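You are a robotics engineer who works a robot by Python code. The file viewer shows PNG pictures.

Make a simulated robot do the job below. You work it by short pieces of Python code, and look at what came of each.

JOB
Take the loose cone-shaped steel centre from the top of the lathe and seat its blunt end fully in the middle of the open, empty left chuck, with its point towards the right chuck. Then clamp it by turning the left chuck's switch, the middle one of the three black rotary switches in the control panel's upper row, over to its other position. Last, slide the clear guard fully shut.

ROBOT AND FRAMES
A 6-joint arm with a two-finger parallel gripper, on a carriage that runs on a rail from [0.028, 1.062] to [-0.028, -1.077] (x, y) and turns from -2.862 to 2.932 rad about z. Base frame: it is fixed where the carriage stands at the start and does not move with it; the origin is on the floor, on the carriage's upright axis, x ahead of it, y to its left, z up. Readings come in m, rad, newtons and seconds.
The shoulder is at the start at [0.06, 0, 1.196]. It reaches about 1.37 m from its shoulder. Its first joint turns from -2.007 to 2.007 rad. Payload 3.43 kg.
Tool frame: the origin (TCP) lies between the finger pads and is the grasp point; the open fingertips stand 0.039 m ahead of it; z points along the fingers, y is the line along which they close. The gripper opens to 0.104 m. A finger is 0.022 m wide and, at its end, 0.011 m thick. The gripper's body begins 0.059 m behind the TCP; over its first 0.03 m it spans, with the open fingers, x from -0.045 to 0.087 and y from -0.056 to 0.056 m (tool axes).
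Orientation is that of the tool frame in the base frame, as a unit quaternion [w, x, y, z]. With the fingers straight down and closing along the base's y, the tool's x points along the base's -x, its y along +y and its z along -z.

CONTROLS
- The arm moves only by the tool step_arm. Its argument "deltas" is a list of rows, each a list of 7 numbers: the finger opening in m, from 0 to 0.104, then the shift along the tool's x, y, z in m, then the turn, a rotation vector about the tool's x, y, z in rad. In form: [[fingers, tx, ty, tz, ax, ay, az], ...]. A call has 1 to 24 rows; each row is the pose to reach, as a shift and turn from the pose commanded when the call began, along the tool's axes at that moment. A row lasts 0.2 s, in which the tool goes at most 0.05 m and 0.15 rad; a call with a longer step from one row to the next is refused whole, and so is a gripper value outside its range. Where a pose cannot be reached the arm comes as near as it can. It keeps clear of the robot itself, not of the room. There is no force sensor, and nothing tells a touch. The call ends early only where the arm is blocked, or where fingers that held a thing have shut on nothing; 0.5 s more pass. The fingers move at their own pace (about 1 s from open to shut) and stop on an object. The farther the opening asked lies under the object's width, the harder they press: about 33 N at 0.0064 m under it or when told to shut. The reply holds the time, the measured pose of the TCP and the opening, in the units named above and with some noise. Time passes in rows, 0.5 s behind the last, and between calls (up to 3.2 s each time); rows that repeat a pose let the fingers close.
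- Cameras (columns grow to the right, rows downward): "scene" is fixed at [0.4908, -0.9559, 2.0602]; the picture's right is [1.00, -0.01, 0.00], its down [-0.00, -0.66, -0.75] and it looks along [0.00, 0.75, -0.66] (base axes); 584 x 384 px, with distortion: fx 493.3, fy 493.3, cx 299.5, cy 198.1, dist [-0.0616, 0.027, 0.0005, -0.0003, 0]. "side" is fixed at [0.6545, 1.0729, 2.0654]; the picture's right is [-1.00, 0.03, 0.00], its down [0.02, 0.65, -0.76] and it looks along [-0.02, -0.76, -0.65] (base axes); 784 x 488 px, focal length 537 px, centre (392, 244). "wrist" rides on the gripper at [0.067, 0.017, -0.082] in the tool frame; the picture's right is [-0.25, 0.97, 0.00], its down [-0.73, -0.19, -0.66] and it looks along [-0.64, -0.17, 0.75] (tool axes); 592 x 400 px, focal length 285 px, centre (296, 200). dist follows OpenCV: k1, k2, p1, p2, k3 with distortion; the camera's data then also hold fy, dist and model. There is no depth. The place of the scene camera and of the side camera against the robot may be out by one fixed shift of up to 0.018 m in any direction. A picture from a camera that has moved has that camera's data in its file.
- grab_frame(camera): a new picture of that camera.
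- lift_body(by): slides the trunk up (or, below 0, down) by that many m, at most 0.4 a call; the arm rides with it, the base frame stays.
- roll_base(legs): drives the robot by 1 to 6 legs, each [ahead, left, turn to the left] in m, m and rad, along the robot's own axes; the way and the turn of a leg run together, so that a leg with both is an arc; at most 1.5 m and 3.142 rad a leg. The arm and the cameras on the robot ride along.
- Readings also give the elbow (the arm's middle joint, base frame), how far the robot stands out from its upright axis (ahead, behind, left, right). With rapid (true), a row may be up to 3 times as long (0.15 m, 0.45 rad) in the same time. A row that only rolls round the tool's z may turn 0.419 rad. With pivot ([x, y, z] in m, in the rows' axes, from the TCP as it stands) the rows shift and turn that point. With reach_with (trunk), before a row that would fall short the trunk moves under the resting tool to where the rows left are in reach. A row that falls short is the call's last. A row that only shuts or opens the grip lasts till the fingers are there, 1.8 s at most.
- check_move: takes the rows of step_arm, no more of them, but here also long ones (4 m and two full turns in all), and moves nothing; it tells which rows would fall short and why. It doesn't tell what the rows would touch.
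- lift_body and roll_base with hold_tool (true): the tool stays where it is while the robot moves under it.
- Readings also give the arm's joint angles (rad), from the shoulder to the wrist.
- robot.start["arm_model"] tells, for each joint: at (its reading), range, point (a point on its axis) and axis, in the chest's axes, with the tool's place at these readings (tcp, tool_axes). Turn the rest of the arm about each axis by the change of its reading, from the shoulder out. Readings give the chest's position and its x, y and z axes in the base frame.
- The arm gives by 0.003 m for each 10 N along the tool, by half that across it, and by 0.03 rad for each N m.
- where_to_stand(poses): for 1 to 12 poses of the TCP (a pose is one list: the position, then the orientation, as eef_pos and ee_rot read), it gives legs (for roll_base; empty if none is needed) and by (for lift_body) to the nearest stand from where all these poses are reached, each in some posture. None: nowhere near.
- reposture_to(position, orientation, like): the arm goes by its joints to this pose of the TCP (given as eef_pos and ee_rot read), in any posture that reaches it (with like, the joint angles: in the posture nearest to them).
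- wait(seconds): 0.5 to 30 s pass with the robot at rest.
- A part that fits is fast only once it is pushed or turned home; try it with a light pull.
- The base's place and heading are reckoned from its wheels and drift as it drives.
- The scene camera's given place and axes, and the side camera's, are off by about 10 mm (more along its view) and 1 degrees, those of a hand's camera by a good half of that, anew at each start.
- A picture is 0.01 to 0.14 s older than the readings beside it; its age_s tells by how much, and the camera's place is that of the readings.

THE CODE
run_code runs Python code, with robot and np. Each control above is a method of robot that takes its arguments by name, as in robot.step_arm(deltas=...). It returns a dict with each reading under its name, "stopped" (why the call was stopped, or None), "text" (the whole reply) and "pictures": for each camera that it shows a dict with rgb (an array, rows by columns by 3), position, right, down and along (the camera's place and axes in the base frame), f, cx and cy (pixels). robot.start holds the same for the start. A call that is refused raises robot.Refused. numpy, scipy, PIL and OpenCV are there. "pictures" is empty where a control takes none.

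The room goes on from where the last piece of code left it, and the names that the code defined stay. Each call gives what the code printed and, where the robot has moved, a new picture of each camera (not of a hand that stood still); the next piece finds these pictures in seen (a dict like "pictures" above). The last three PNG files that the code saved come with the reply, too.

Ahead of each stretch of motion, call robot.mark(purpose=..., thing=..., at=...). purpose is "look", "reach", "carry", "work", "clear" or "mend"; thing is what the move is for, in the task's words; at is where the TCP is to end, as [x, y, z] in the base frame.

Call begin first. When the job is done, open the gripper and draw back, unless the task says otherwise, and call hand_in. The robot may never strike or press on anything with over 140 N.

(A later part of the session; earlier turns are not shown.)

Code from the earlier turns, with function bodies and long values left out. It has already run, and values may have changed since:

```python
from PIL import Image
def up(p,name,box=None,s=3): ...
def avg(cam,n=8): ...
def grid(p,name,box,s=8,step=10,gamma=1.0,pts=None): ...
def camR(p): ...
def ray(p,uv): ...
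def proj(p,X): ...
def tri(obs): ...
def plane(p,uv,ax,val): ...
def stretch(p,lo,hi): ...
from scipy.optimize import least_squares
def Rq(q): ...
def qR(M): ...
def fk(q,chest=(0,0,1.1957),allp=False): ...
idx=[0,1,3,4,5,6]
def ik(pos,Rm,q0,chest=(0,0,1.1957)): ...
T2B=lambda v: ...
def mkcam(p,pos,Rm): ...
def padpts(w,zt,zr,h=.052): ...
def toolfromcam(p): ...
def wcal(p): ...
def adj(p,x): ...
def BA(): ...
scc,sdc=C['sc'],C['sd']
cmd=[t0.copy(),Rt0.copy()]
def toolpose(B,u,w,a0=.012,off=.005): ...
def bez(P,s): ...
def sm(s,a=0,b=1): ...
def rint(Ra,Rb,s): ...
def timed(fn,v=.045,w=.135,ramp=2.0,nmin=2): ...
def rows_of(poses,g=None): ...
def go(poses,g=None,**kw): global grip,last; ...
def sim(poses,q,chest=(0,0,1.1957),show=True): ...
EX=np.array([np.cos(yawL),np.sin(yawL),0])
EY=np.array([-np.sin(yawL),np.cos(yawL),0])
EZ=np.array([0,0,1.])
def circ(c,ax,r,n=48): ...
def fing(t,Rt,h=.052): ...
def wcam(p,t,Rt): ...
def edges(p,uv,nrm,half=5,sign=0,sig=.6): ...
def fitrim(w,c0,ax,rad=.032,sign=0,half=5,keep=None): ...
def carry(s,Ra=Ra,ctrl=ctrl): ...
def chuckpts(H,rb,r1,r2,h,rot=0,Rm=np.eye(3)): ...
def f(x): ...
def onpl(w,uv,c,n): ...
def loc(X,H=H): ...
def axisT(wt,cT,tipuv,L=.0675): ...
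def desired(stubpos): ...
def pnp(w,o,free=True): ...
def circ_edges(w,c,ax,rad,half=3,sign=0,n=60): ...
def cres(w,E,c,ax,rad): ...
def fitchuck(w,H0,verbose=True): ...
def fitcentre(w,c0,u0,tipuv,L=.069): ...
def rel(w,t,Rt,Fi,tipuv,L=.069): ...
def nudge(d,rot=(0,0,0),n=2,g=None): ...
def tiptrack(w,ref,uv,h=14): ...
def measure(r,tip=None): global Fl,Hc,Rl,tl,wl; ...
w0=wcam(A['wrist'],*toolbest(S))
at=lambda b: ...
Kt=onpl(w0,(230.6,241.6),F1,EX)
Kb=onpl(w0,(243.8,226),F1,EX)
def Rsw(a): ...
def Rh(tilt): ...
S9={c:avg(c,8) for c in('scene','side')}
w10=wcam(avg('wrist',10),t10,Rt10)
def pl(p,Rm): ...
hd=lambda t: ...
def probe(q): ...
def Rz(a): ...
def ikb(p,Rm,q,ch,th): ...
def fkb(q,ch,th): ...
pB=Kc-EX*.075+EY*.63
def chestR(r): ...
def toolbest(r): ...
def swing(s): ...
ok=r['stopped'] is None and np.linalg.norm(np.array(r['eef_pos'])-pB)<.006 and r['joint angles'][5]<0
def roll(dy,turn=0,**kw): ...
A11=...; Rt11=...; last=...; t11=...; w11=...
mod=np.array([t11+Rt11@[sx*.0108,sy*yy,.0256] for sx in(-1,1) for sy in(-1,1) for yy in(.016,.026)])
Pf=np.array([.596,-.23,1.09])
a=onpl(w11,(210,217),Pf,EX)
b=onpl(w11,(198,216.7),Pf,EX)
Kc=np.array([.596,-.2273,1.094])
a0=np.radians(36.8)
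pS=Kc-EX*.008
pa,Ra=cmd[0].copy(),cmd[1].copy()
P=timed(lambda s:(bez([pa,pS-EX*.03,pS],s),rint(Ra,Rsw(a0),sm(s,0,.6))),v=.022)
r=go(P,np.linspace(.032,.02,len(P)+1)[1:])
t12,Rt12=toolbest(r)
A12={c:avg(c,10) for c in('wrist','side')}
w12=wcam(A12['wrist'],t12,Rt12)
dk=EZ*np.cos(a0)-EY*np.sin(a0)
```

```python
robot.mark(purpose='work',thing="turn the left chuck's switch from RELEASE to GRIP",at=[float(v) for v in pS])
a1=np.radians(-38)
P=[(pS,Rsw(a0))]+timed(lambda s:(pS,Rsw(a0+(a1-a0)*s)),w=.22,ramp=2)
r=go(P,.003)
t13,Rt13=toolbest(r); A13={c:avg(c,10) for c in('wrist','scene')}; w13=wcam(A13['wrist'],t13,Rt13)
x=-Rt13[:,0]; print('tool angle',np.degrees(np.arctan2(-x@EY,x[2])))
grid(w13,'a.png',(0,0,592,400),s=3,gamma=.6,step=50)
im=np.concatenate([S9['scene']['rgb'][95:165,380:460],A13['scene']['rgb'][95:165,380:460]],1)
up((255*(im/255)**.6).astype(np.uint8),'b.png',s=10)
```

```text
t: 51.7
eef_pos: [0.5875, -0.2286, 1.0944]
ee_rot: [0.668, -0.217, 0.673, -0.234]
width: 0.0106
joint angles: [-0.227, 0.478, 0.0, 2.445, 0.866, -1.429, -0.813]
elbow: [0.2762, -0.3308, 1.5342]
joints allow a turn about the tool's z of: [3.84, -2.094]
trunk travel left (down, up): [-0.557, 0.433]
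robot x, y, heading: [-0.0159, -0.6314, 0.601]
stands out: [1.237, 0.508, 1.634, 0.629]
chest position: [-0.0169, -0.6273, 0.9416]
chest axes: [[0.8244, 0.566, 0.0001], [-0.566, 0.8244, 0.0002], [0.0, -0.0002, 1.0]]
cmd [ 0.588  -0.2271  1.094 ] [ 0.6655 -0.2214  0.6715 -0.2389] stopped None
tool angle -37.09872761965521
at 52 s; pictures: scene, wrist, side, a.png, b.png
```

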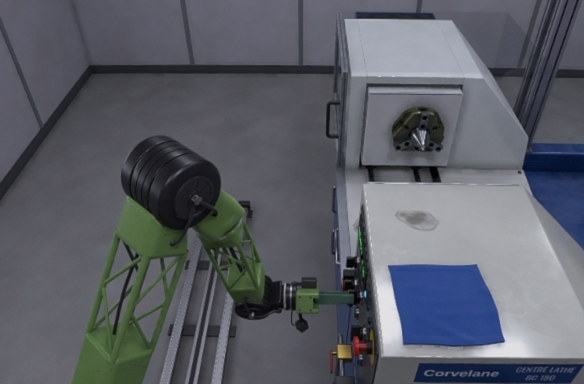

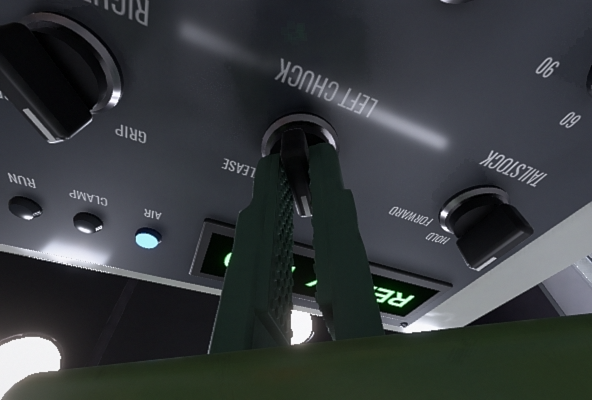

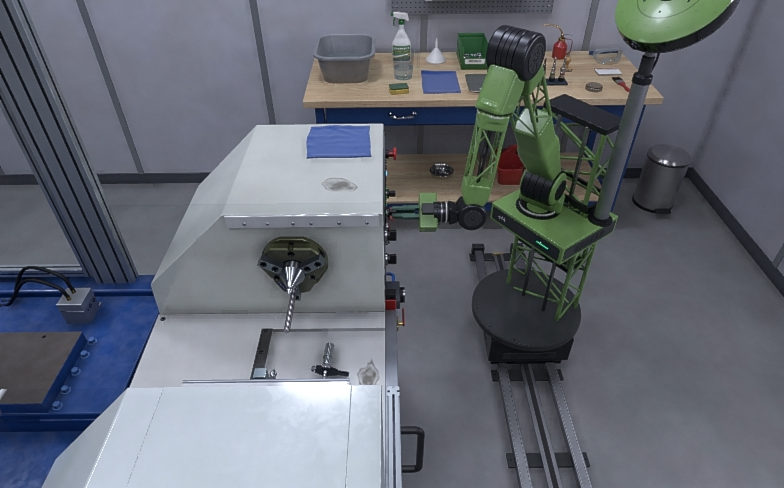

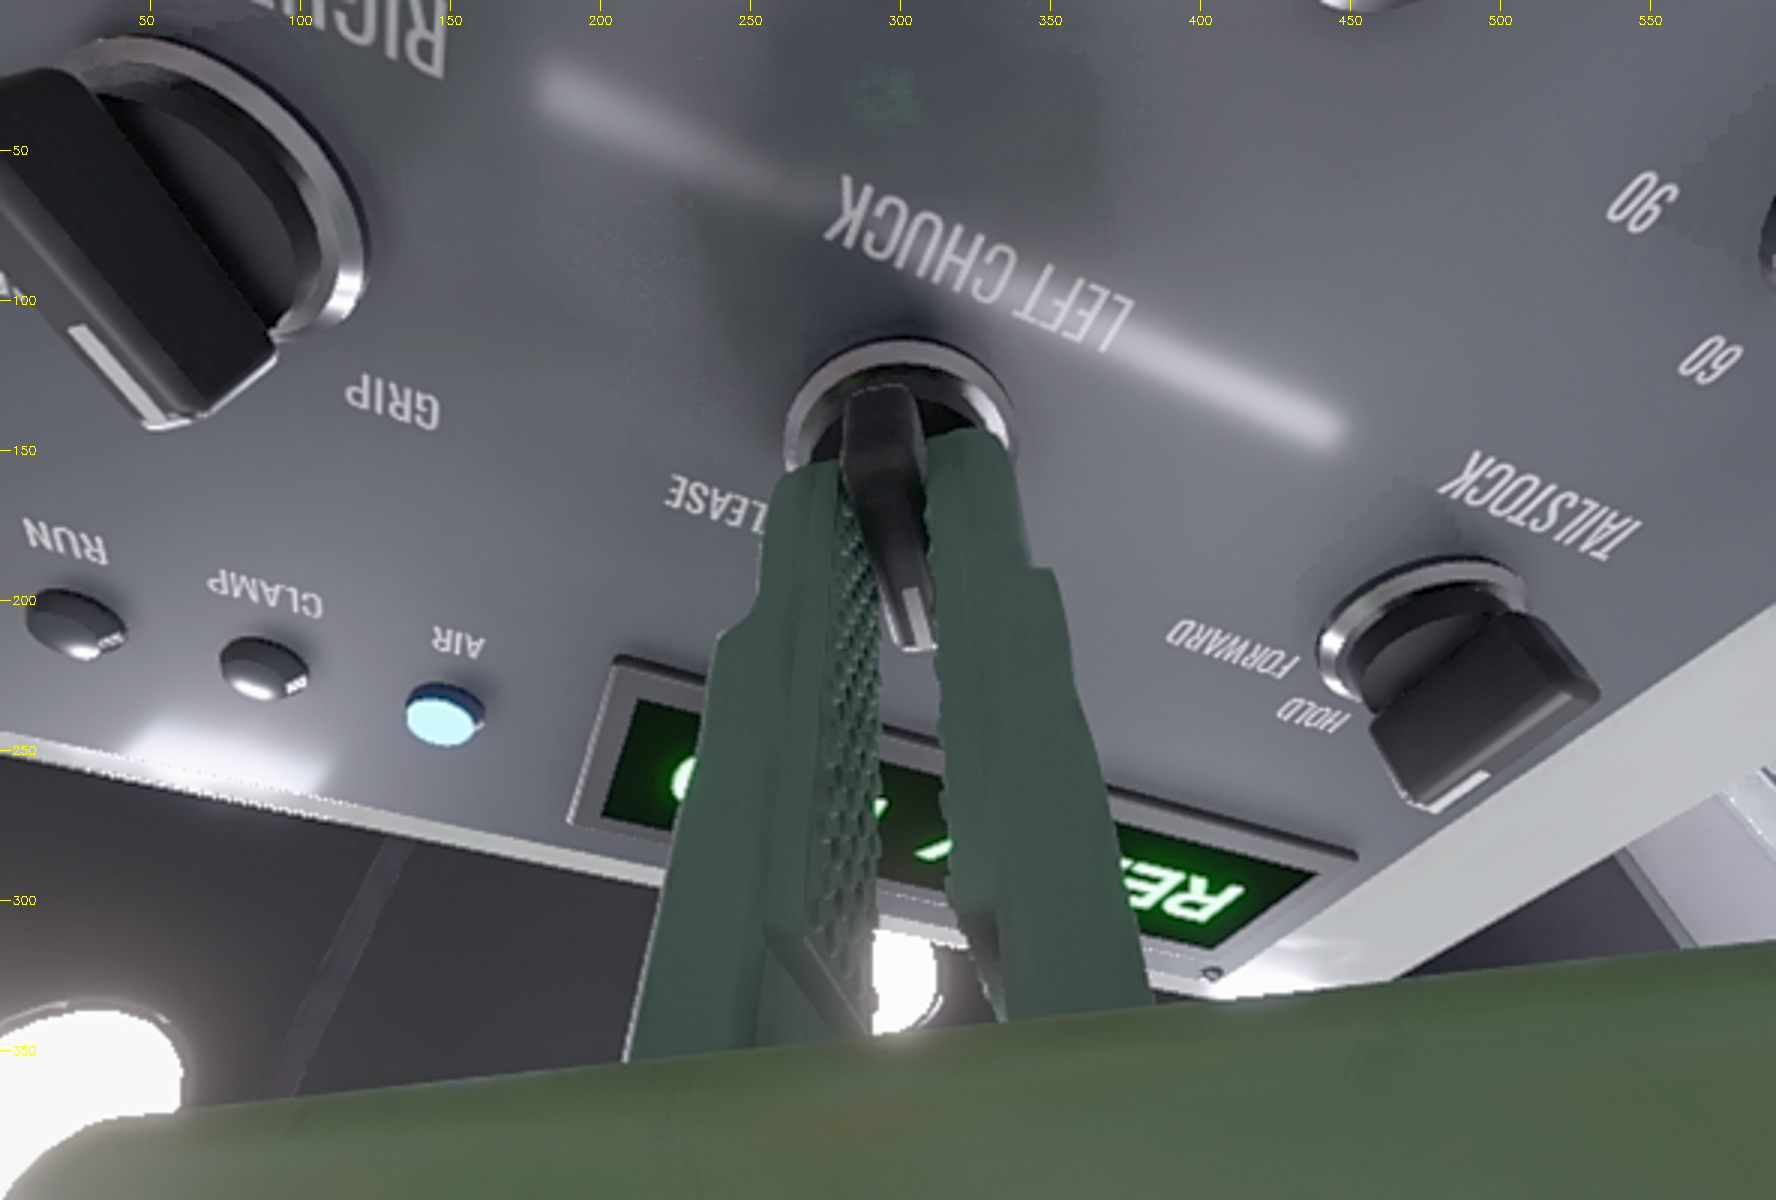

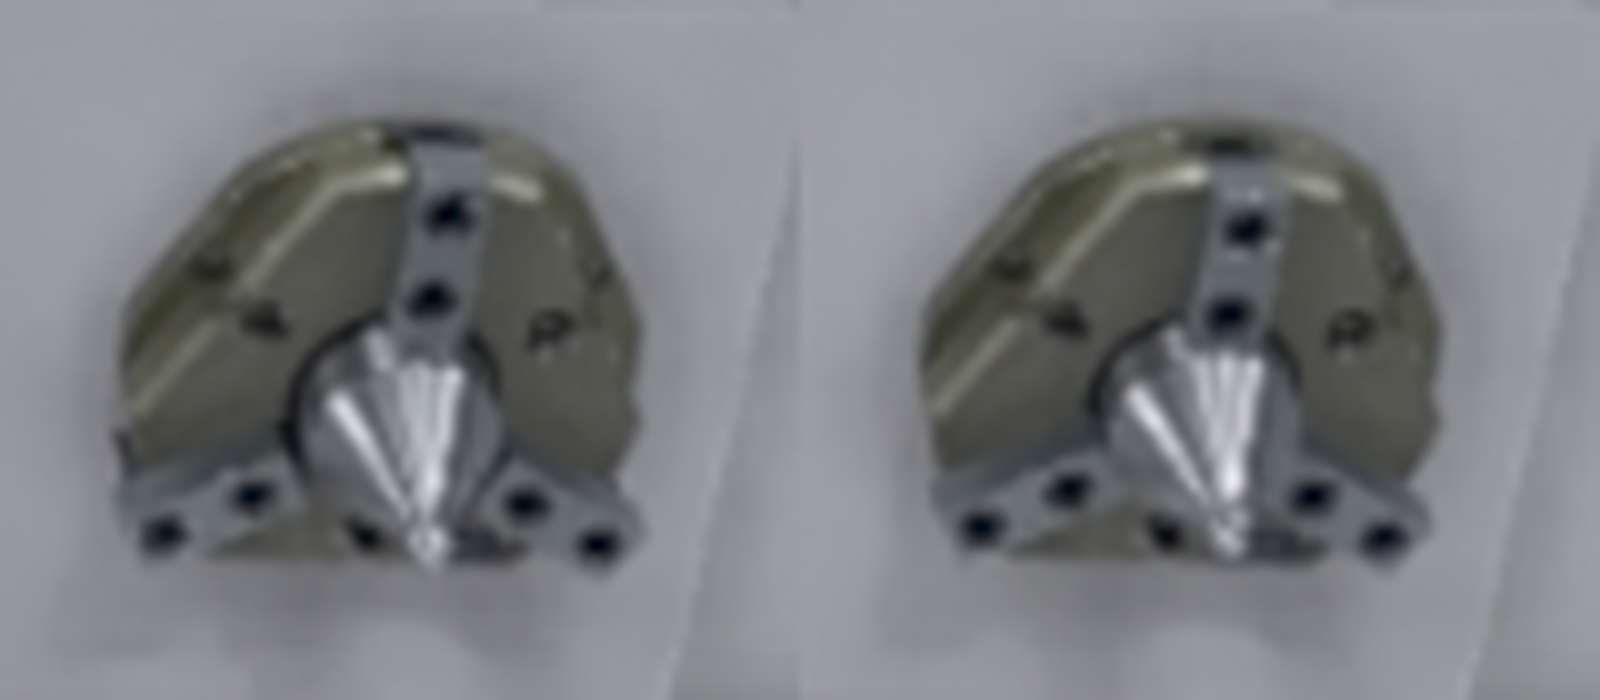

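```python
pR=pS-EX*.075+EY*.05+EZ*.006; RH=Rh(.3)
robot.mark(purpose='clear',thing="left chuck's switch",at=[float(v) for v in pR])
Ra=Rsw(np.radians(-37.2))
P=[(pS,Ra)]+timed(lambda s:(bez([pS,pS-EX*.06,pS-EX*.075,pR],s),rint(Ra,RH,sm(s,.15,1))),v=.03,ramp=1.5)
print(robot.check_move(deltas=rows_of(P))['text'])
ch=np.array(r['chest position']); q=np.array(r['joint angles'])
for p,Rm in P: q,e=ikb(p,Rm,q,ch,.6015); print(p,q[idx].round(2))
```

```text
would fall short: row 9, 10 (row 9: the arm would meet the robot's body; short by 0.013 m and 0.07 rad; no clear posture reaches the last pose from here; it does with the tool turned by [0.0, 0.262, 0.0] rad about the base axes; with reach_with the robot looks for a place from which the rows are in reach)
[ 0.588  -0.2271  1.094 ] [-0.23  0.48  2.44  0.87 -1.43 -0.82]
[ 0.5792 -0.2269  1.094 ] [-0.24  0.48  2.45  0.88 -1.43 -0.81]
[ 0.5551 -0.2257  1.0941] [-0.28  0.46  2.48  0.92 -1.45 -0.79]
[ 0.5377 -0.2231  1.0943] [-0.31  0.44  2.49  0.98 -1.4  -0.71]
[ 0.5292 -0.2198  1.0947] [-0.33  0.42  2.48  1.02 -1.34 -0.63]
[ 0.5234 -0.2156  1.0952] [-0.35  0.4   2.47  1.05 -1.28 -0.56]
[ 0.5192 -0.2098  1.0959] [-0.36  0.38  2.46  1.08 -1.21 -0.49]
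[ 0.516  -0.201   1.0969] [-0.37  0.37  2.44  1.11 -1.15 -0.42]
[ 0.5143 -0.1838  1.099 ] [-0.38  0.36  2.4   1.15 -1.09 -0.37]
[ 0.5143 -0.1751  1.1   ] [-0.39  0.36  2.39  1.16 -1.09 -0.38]
at 52 s; pictures: scene, wrist, side
```

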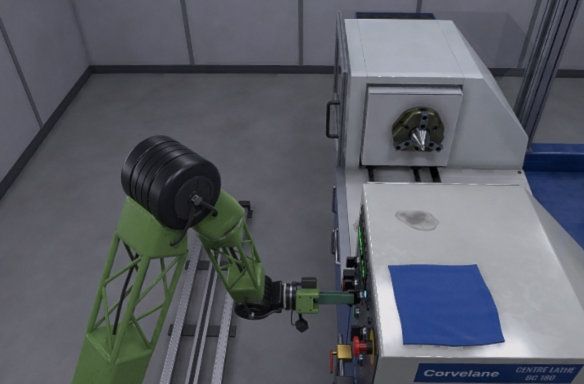

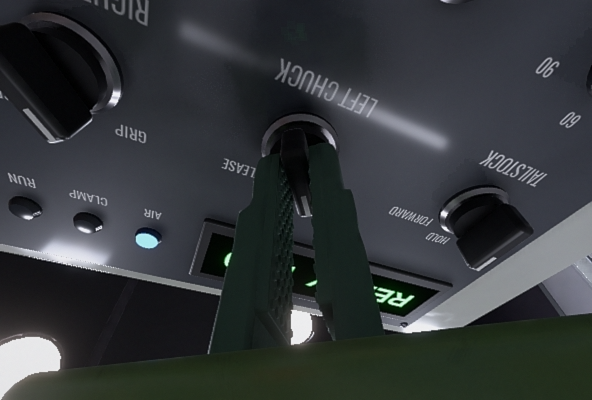

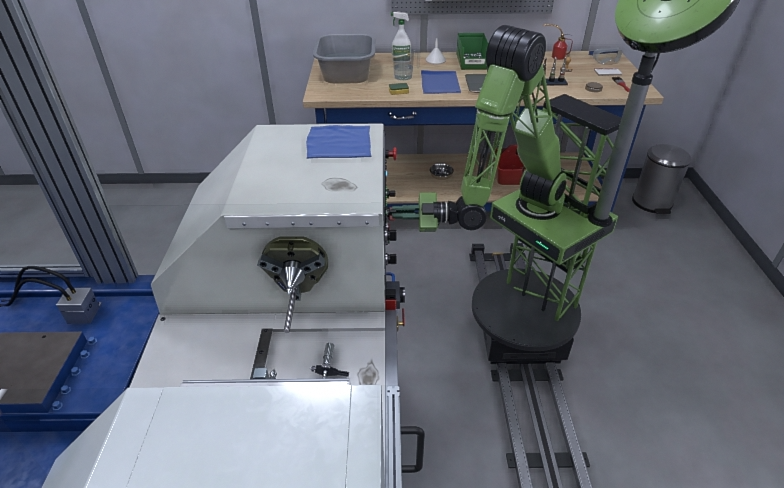

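```python
pR=pS-EX*.06
robot.mark(purpose='clear',thing="left chuck's switch",at=[float(v) for v in pR])
P=[(pS,Ra)]+timed(lambda s:(pS+(pR-pS)*s,Ra),v=.03,ramp=1.5)
r=go(P,[.021,.021]+list(np.linspace(.03,.05,len(P)-2)))
t14,Rt14=toolbest(r); w14=wcam(avg('wrist',8),t14,Rt14)
dk=EZ*np.cos(a0)+EY*np.sin(a0)
grid(w14,'a.png',(0,0,592,400),s=3,gamma=.6,step=50,pts=proj(w14,[Kc,Kc+dk*.0165,Kc-dk*.0165]))
```

```text
t: 53.7
eef_pos: [0.5272, -0.2244, 1.0935]
ee_rot: [0.668, -0.218, 0.672, -0.234]
width: 0.0495
joint angles: [-0.326, 0.459, 0.0, 2.519, 0.956, -1.478, -0.784]
elbow: [0.2426, -0.3154, 1.5402]
joints allow a turn about the tool's z of: [3.665, -2.094]
trunk travel left (down, up): [-0.557, 0.433]
robot x, y, heading: [-0.0159, -0.6314, 0.601]
stands out: [1.237, 0.508, 1.634, 0.629]
chest position: [-0.0169, -0.627, 0.9416]
chest axes: [[0.8244, 0.5661, 0.0], [-0.5661, 0.8244, -0.0001], [0.0, 0.0001, 1.0]]
cmd [ 0.528  -0.2255  1.094 ] [ 0.6672 -0.2167  0.6731 -0.2343] stopped None
at 54 s; pictures: scene, wrist, side, a.png
```

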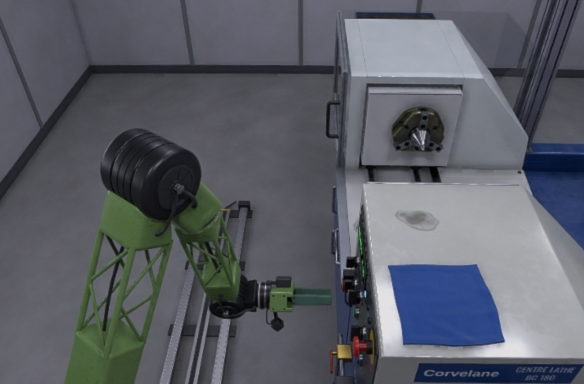

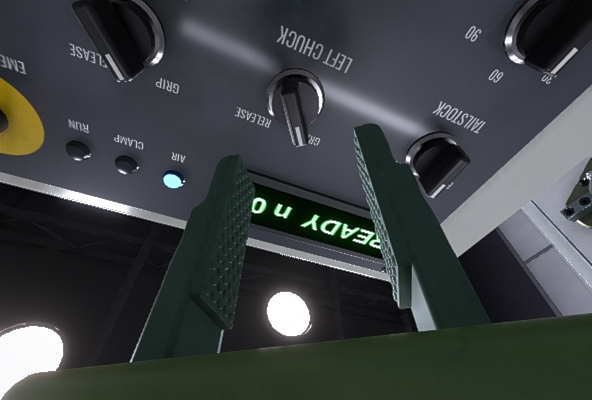

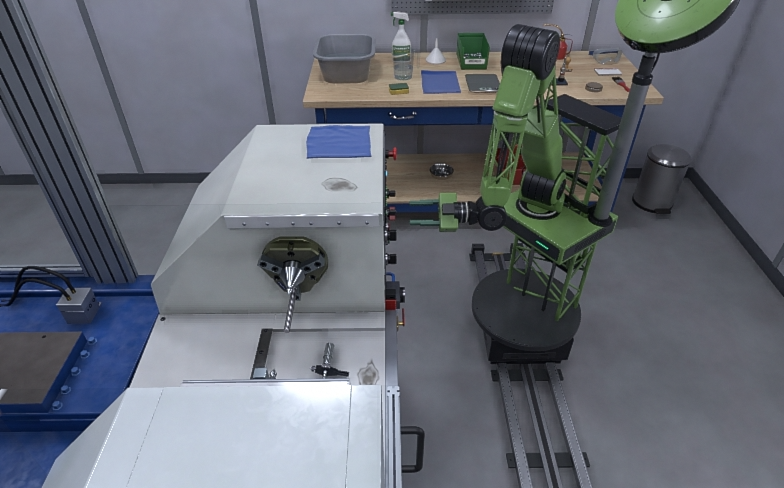

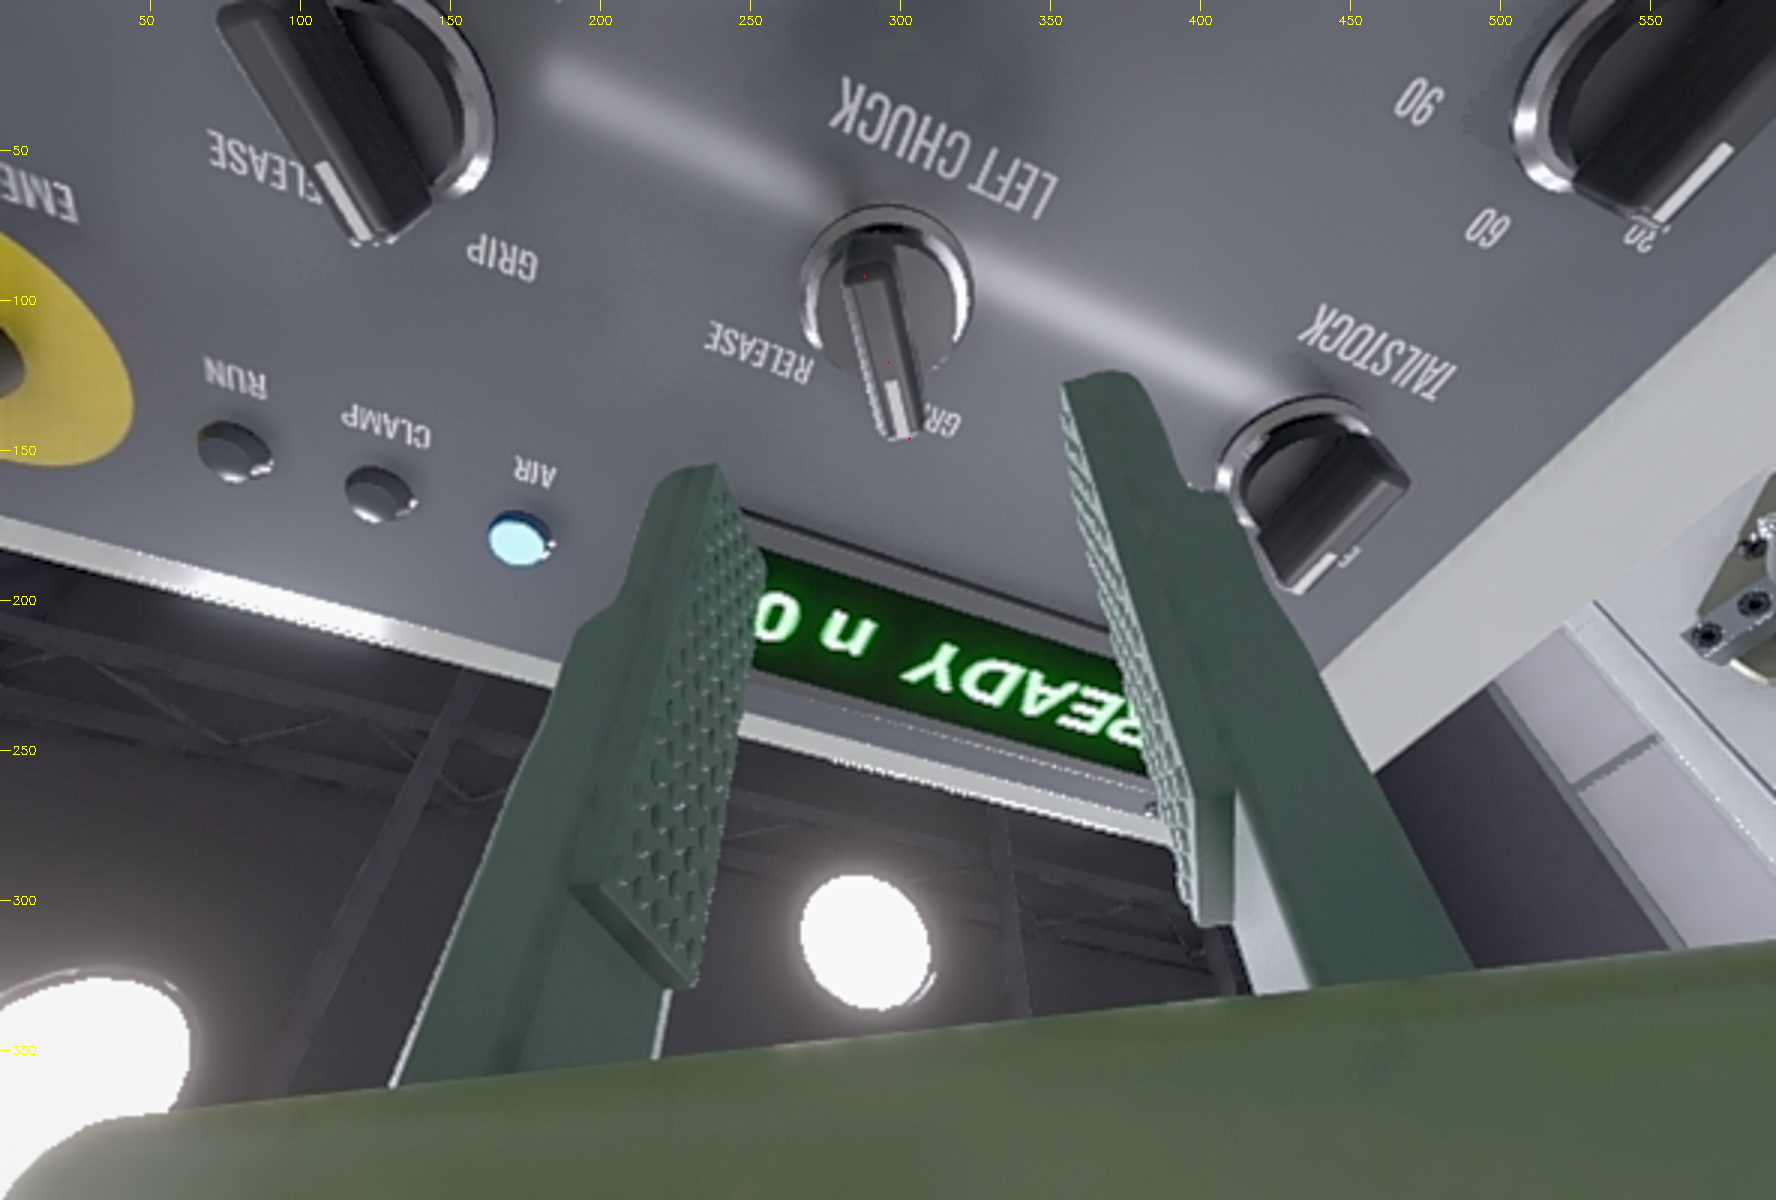

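```python
a=onpl(w14,(301,146),Kc,EX);b=onpl(w14,(289.8,92),Kc,EX); print('switch',np.degrees(np.arctan2(-(a-b)@EY,(a-b)[2])))
a=onpl(w14,(121.5,79),Kc,EX);b=onpl(w14,(107,54.7),Kc,EX); print('right switch',np.degrees(np.arctan2(-(a-b)@EY,(a-b)[2])))
HB=np.array([.583,.5415,1.10]); pH=HB-RH[:,2]*.006
robot.mark(purpose='reach',thing="clear guard's handle",at=[float(v) for v in pH])
r=last=roll(.21,.38)
pa,Ra=cmd[0].copy(),cmd[1].copy(); pV=np.array([.475,.44,1.108])
P=timed(lambda s:(pa+(pV-pa)*s,rint(Ra,RH,s)),v=.045,ramp=2)
t=robot.check_move(deltas=rows_of(P+[(pH-EX*.07,RH),(pH,RH),(pH-EY*.57,RH)]))['text']; print(t)
if t.startswith('every'):
    r=go(P)
    t15,Rt15=toolbest(r); A15={c:avg(c,10) for c in('wrist','side','scene')}; w15=wcam(A15['wrist'],t15,Rt15)
    grid(w15,'a.png',(0,0,592,400),s=3,gamma=.6,step=50,pts=proj(w15,[HB+EZ*z for z in np.arange(-.06,.061,.01)]))
```

```text
switch -33.44120366864782
right switch -34.517219920308804
t: 56.6
eef_pos: [0.3478, 0.1574, 1.0937]
ee_rot: [0.7, -0.339, 0.619, -0.106]
width: 0.0495
joint angles: [-0.326, 0.459, 0.0, 2.52, 0.956, -1.478, -0.784]
elbow: [0.1147, -0.0298, 1.5379]
trunk travel left (down, up): [-0.557, 0.433]
robot x, y, heading: [-0.0063, -0.4147, 0.974]
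stands out: [1.515, 0.824, 1.032, 0.592]
chest position: [-0.0115, -0.4168, 0.9411]
chest axes: [[0.5588, 0.8293, 0.0], [-0.8293, 0.5588, 0.0], [0.0, 0.0, 1.0]]
every row is in reach
t: 59.4
eef_pos: [0.475, 0.4375, 1.1077]
ee_rot: [0.594, 0.011, 0.805, -0.008]
width: 0.0495
joint angles: [-0.297, 0.689, 0.0, 1.613, 1.625, -1.175, -0.89]
elbow: [0.1622, 0.0863, 1.446]
joints allow a turn about the tool's z of: [3.84, -2.094]
trunk travel left (down, up): [-0.557, 0.433]
robot x, y, heading: [-0.0062, -0.4147, 0.974]
stands out: [1.515, 0.824, 1.032, 0.591]
chest position: [-0.0114, -0.4169, 0.9411]
chest axes: [[0.5586, 0.8294, 0.0001], [-0.8294, 0.5586, 0.0], [0.0, -0.0001, 1.0]]
cmd [0.475 0.44  1.108] [ 0.5934  0.0105  0.8048 -0.0078] stopped None
at 59 s; pictures: scene, wrist, side, a.png
```

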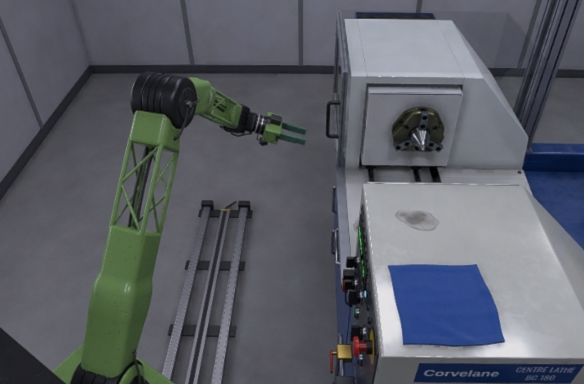

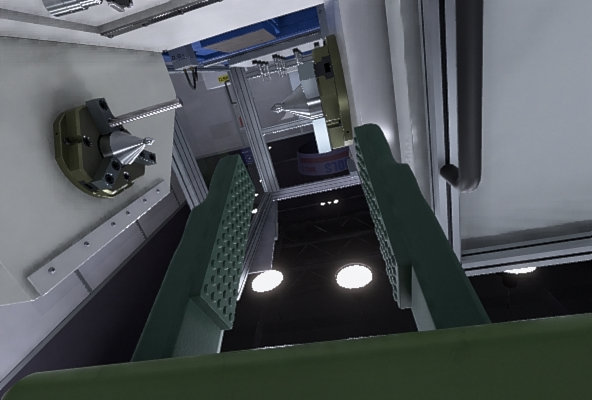

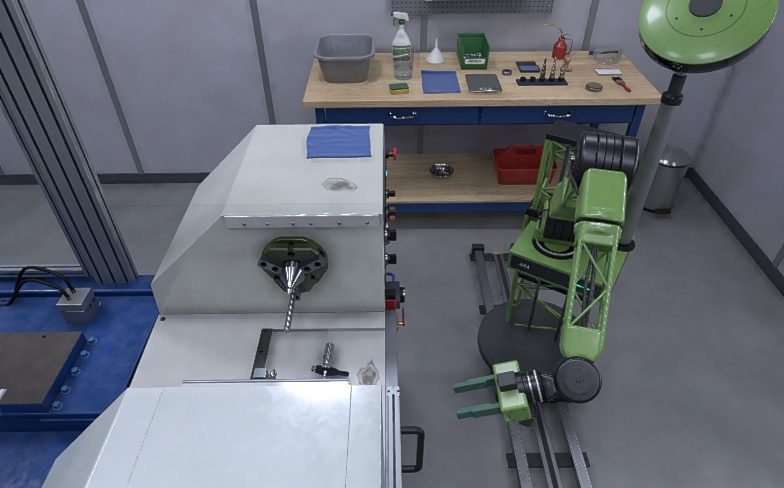

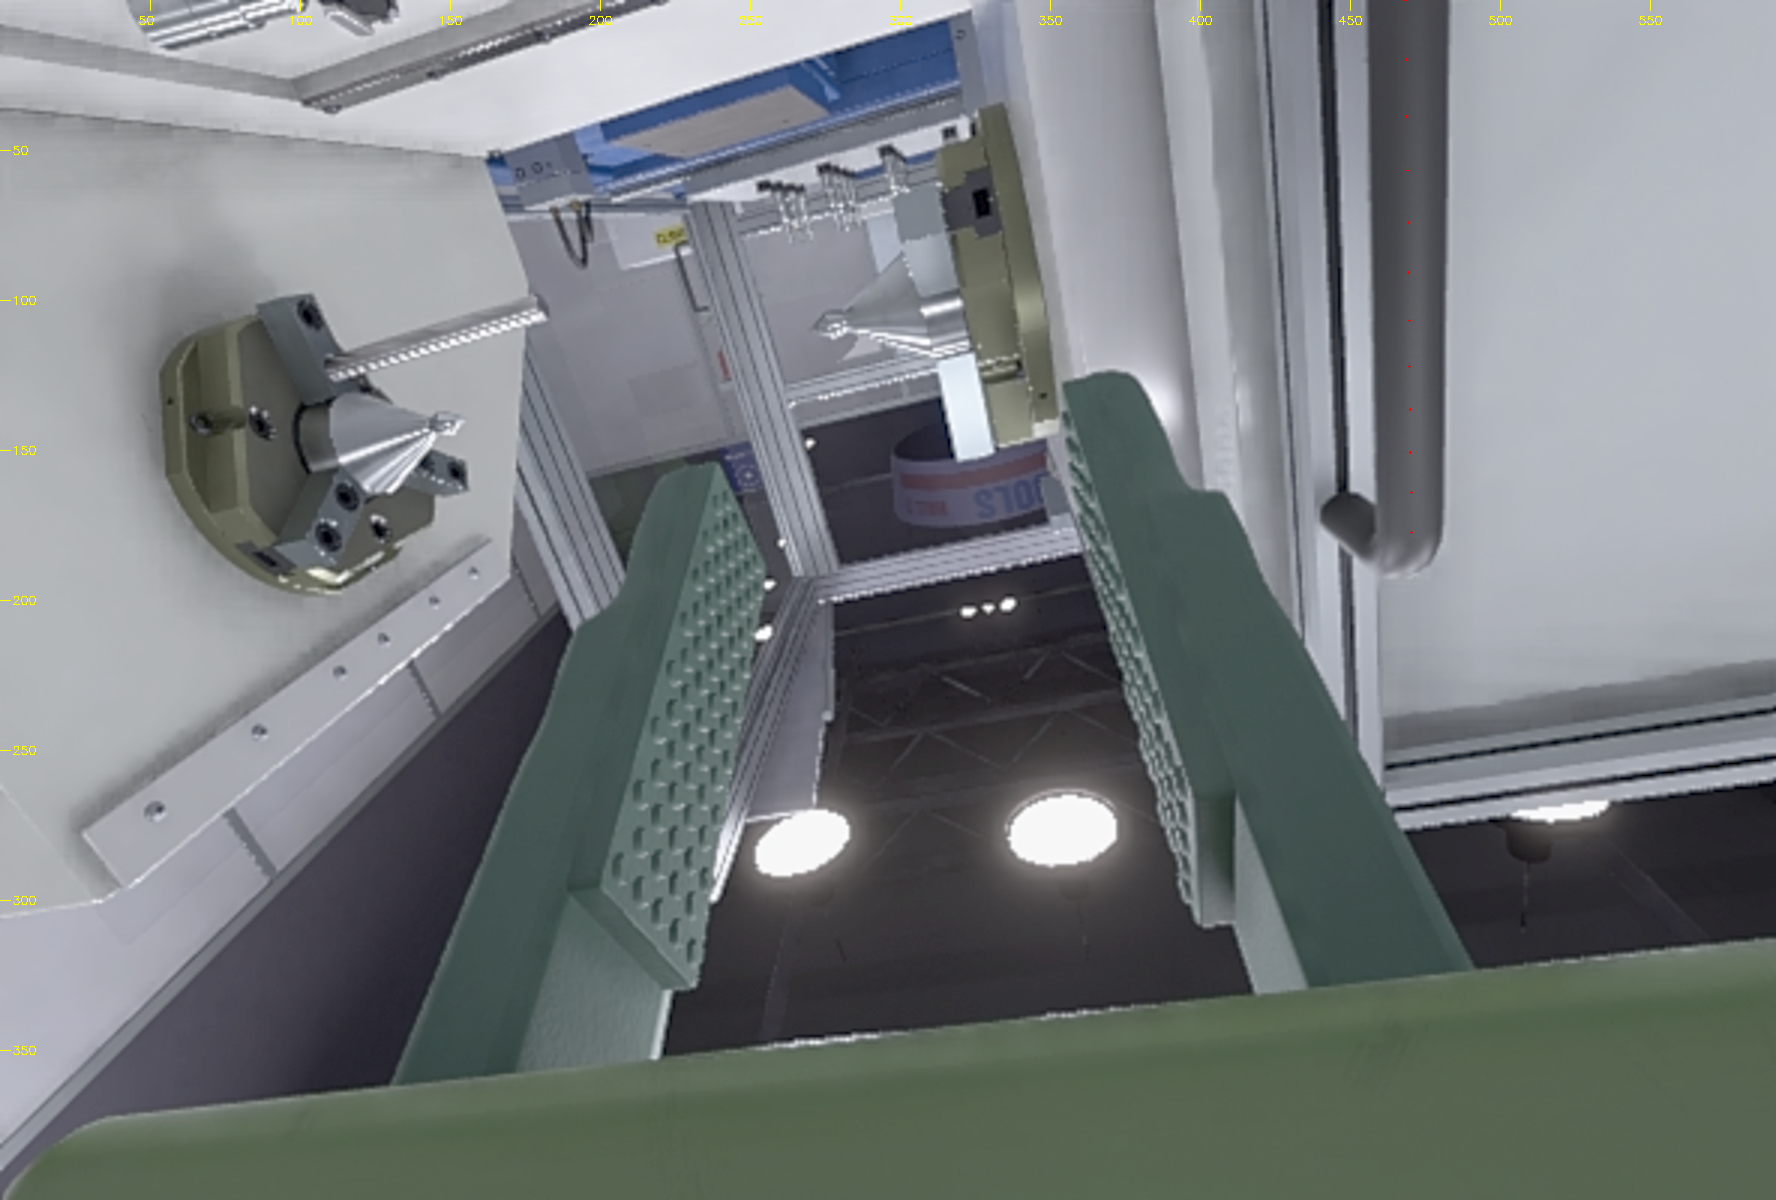

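```python
Hn=np.array([.888,.4372,1.1077])
mod=np.r_[circ(Hn-EY*.0204,EY,.032,24),circ(Hn,EY,.032,24),[Hn-EY*.0894],[Hn-EY*h+EZ*z-EX*.012 for h in(0,.0219) for z in(.04,.06,.08,.095)]]
grid(w15,'a.png',(262,60,352,160),s=12,gamma=.8,step=5,pts=proj(w15,mod))
ims=[]
for im in(S9['side'],A15['side']):
    grid(im,'t.png',(245,358,290,388),s=18,gamma=.8,step=5,pts=proj(sdc,[Hn-EY*.0894]+[Hn-EY*h+EZ*z+EX*x for h in(0,.0219) for z in(.0955,) for x in(-.011,.015)])); ims.append(np.array(Image.open('t.png')))
Image.fromarray(np.concatenate(ims,1)).save('t.png')
```

```text
at 59 s; pictures: a.png, t.png
```

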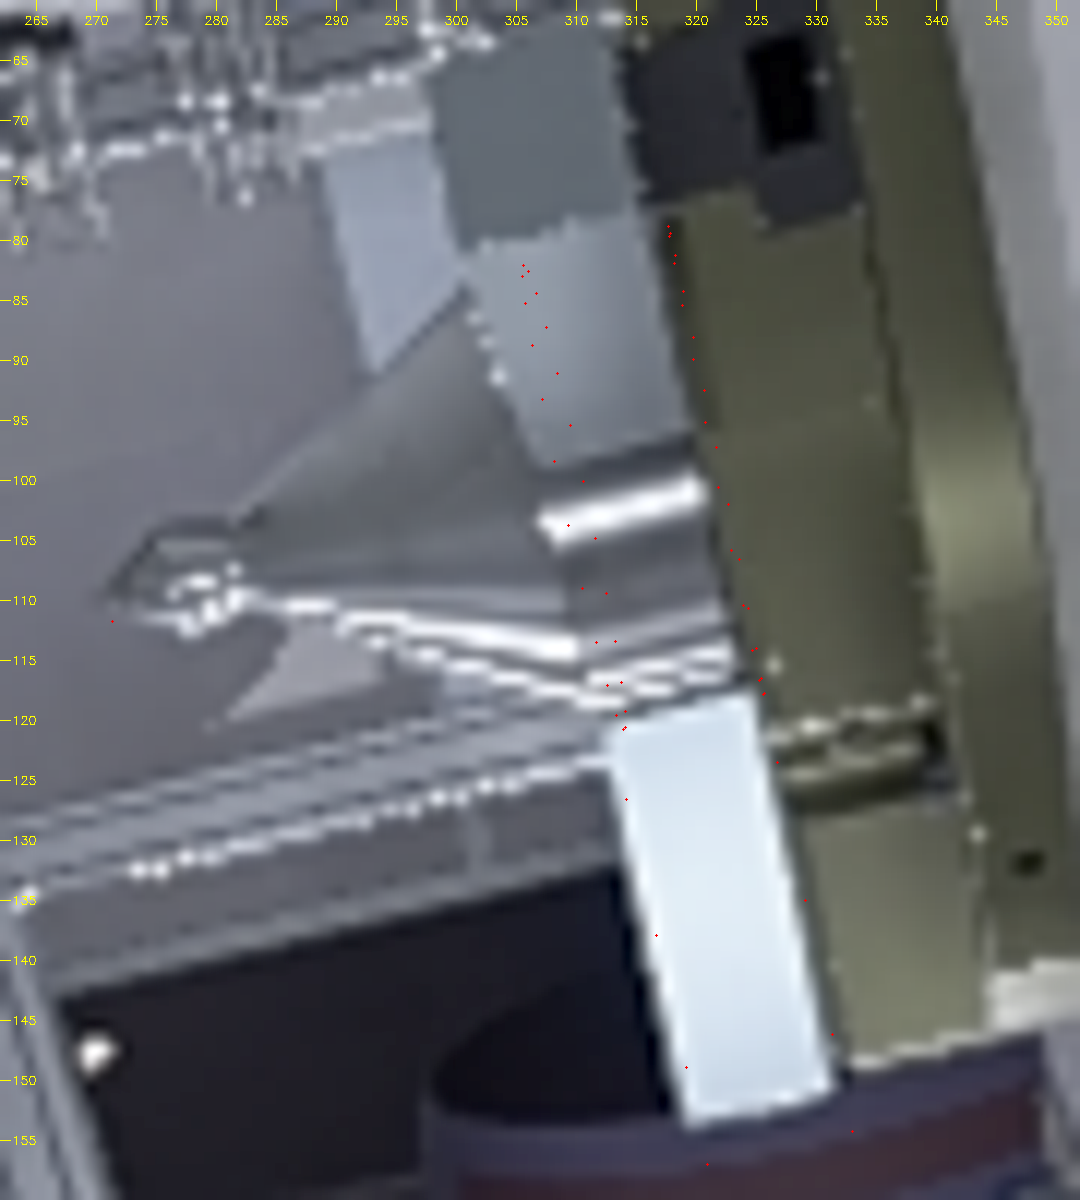

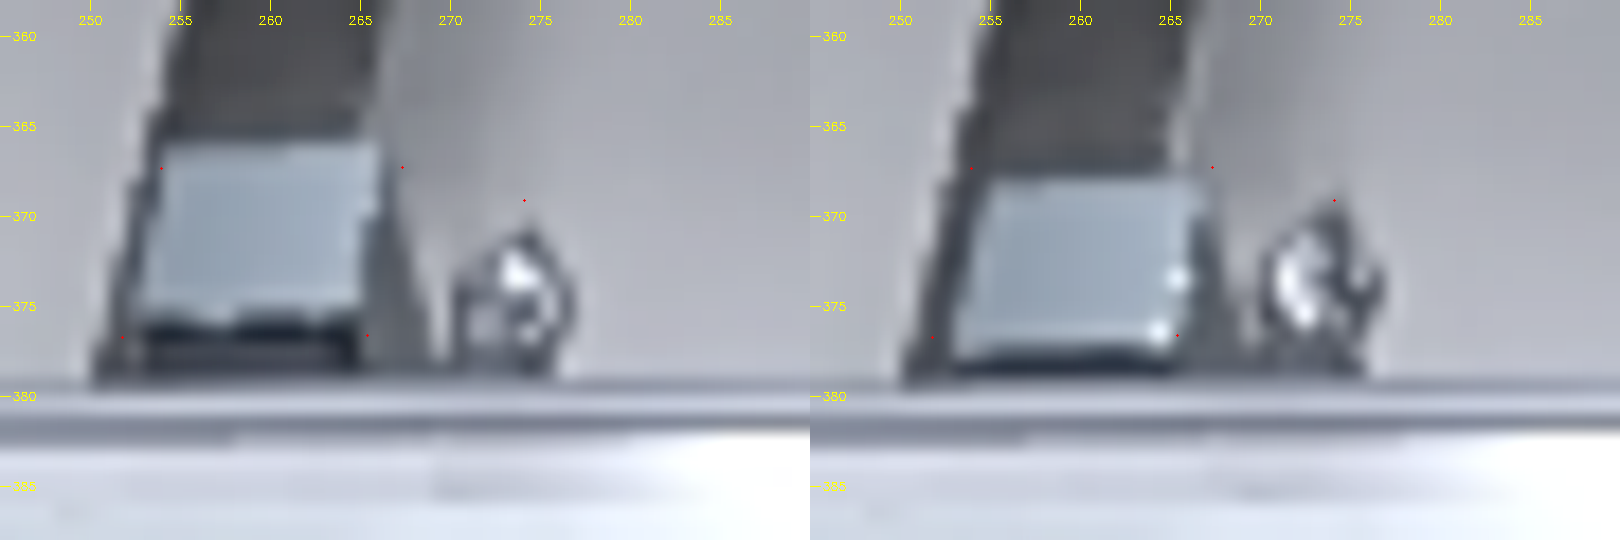

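```python
dP=cmd[0]-t15; print(dP)
pa,Ra=cmd[0].copy(),cmd[1].copy(); pn=pH+dP*.7
P=timed(lambda s:(bez([pa,pa+[.012,.075,0],pn-EX*.08+EZ*.004,pn-EX*.05,pn],s),RH),v=.032,ramp=2)
print(np.array([p for p,_ in P]))
r=go(P+[P[-1]],[.05]*(len(P)-1)+[.045,0.0])
t16,Rt16=toolbest(r); print(cmd[0]-t16); lag0=cmd[0]-t16
grid(w0,'a.png',(325,112,385,175),s=14,gamma=.6,step=5)
grid(w10,'b.png',(310,25,380,95),s=12,gamma=.6,step=5)
```

```text
[ 0.0006  0.0019 -0.0001]
[[0.4762 0.4471 1.108 ]
 [0.48   0.4683 1.1079]
 [0.4868 0.4961 1.1073]
 [0.4986 0.5221 1.106 ]
 [0.5209 0.5391 1.1038]
 [0.5491 0.5433 1.1022]
 [0.5706 0.5432 1.1017]
 [0.5777 0.543  1.1017]]
t: 62.1
eef_pos: [0.5784, 0.5434, 1.1023]
ee_rot: [0.591, 0.009, 0.806, -0.008]
width: 0.0139
joint angles: [-0.225, 0.869, 0.0, 1.216, 1.684, -1.131, -1.136]
elbow: [0.22, 0.1529, 1.3515]
joints allow a turn about the tool's z of: [4.014, -1.745]
trunk travel left (down, up): [-0.557, 0.433]
robot x, y, heading: [-0.0062, -0.4147, 0.974]
stands out: [1.515, 0.824, 1.032, 0.591]
chest position: [-0.0114, -0.4168, 0.9411]
chest axes: [[0.5586, 0.8294, 0.0], [-0.8294, 0.5586, 0.0], [0.0, 0.0, 1.0]]
cmd [0.5777 0.543  1.1017] [ 0.5934  0.0105  0.8048 -0.0078] stopped None
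[-0.0012  0.0002  0.0001]
at 62 s; pictures: scene, wrist, side, a.png, b.png
```

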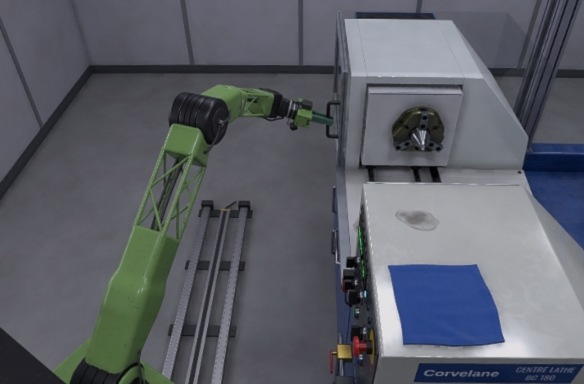

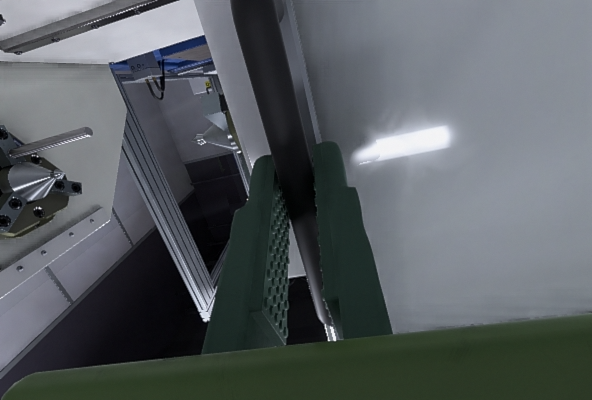

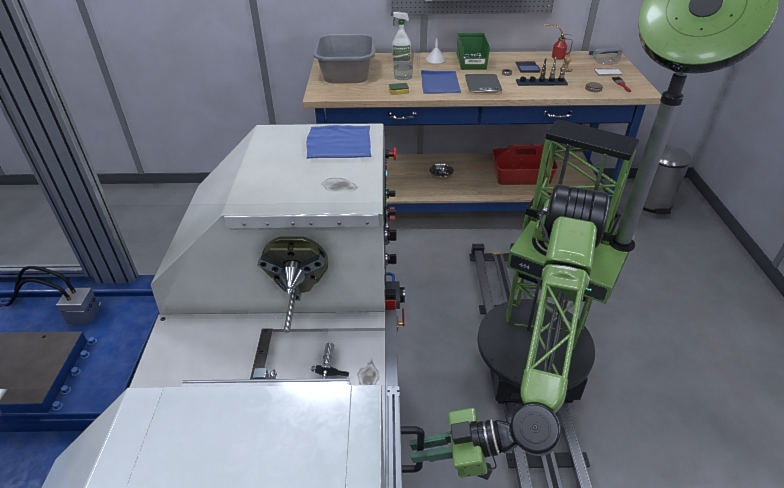

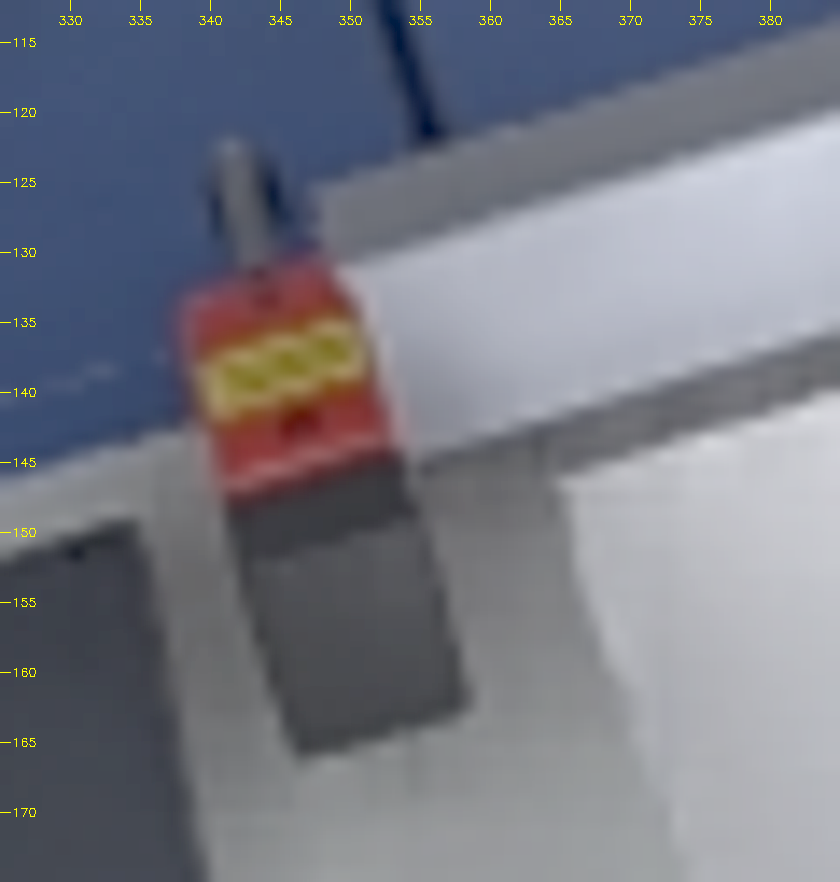

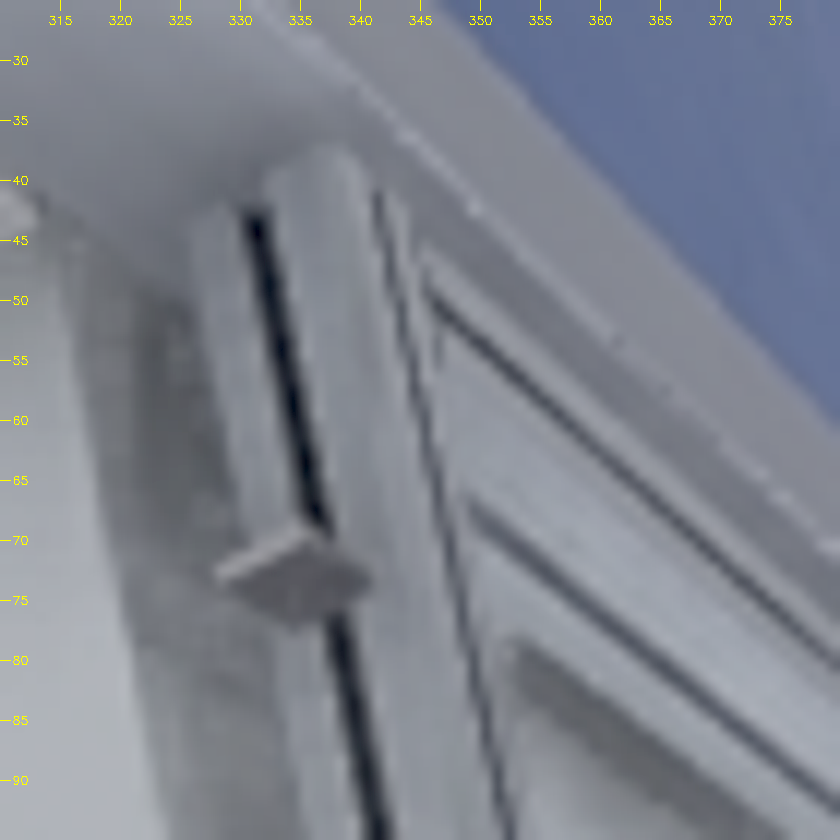

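```python
IL,res=tri([(w0,(355,149)),(sdc,(395.7,294.7)),(scc,(343.3,269.5))]); print(IL,res)
travel=.5315-IL[1]; print(travel)
assert .5<travel<.6
pG=cmd[0].copy()
robot.mark(purpose='work',thing='slide the clear guard shut',at=[float(v) for v in pG-EY*travel])
D=travel-.03
P=timed(lambda s:(pG-EY*D*s,RH),v=.034,ramp=3); print(len(P))
r=go(P)
t17,Rt17=toolbest(r); print(cmd[0]-t17)
A17={c:avg(c,6) for c in('side','scene')}
grid(A17['side'],'a.png',(340,170,440,340),s=7,gamma=.7)
```

```text
[ 0.6076 -0.0214  0.9513] [array([-0.2,  0.5]), array([-0. ,  0.2]), array([-0.2, -0. ])]
0.5529
19
t: 66.3
eef_pos: [0.5652, 0.0196, 1.1025]
ee_rot: [0.594, 0.009, 0.804, -0.007]
width: 0.0139
joint angles: [0.117, 0.37, 0.0, 2.365, 1.033, -1.035, -0.365]
elbow: [0.2108, -0.1459, 1.5684]
joints allow a turn about the tool's z of: [3.316, -2.618]
trunk travel left (down, up): [-0.557, 0.433]
robot x, y, heading: [-0.0062, -0.4147, 0.974]
stands out: [1.515, 0.824, 1.032, 0.591]
chest position: [-0.0114, -0.4166, 0.9411]
chest axes: [[0.5585, 0.8295, -0.0002], [-0.8295, 0.5585, -0.0001], [0.0, 0.0003, 1.0]]
cmd [0.564  0.0203 1.1017] [ 0.5934  0.0105  0.8048 -0.0078] stopped None
[-0.0004 -0.0004  0.0007]
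at 66 s; pictures: scene, wrist, side, a.png
```

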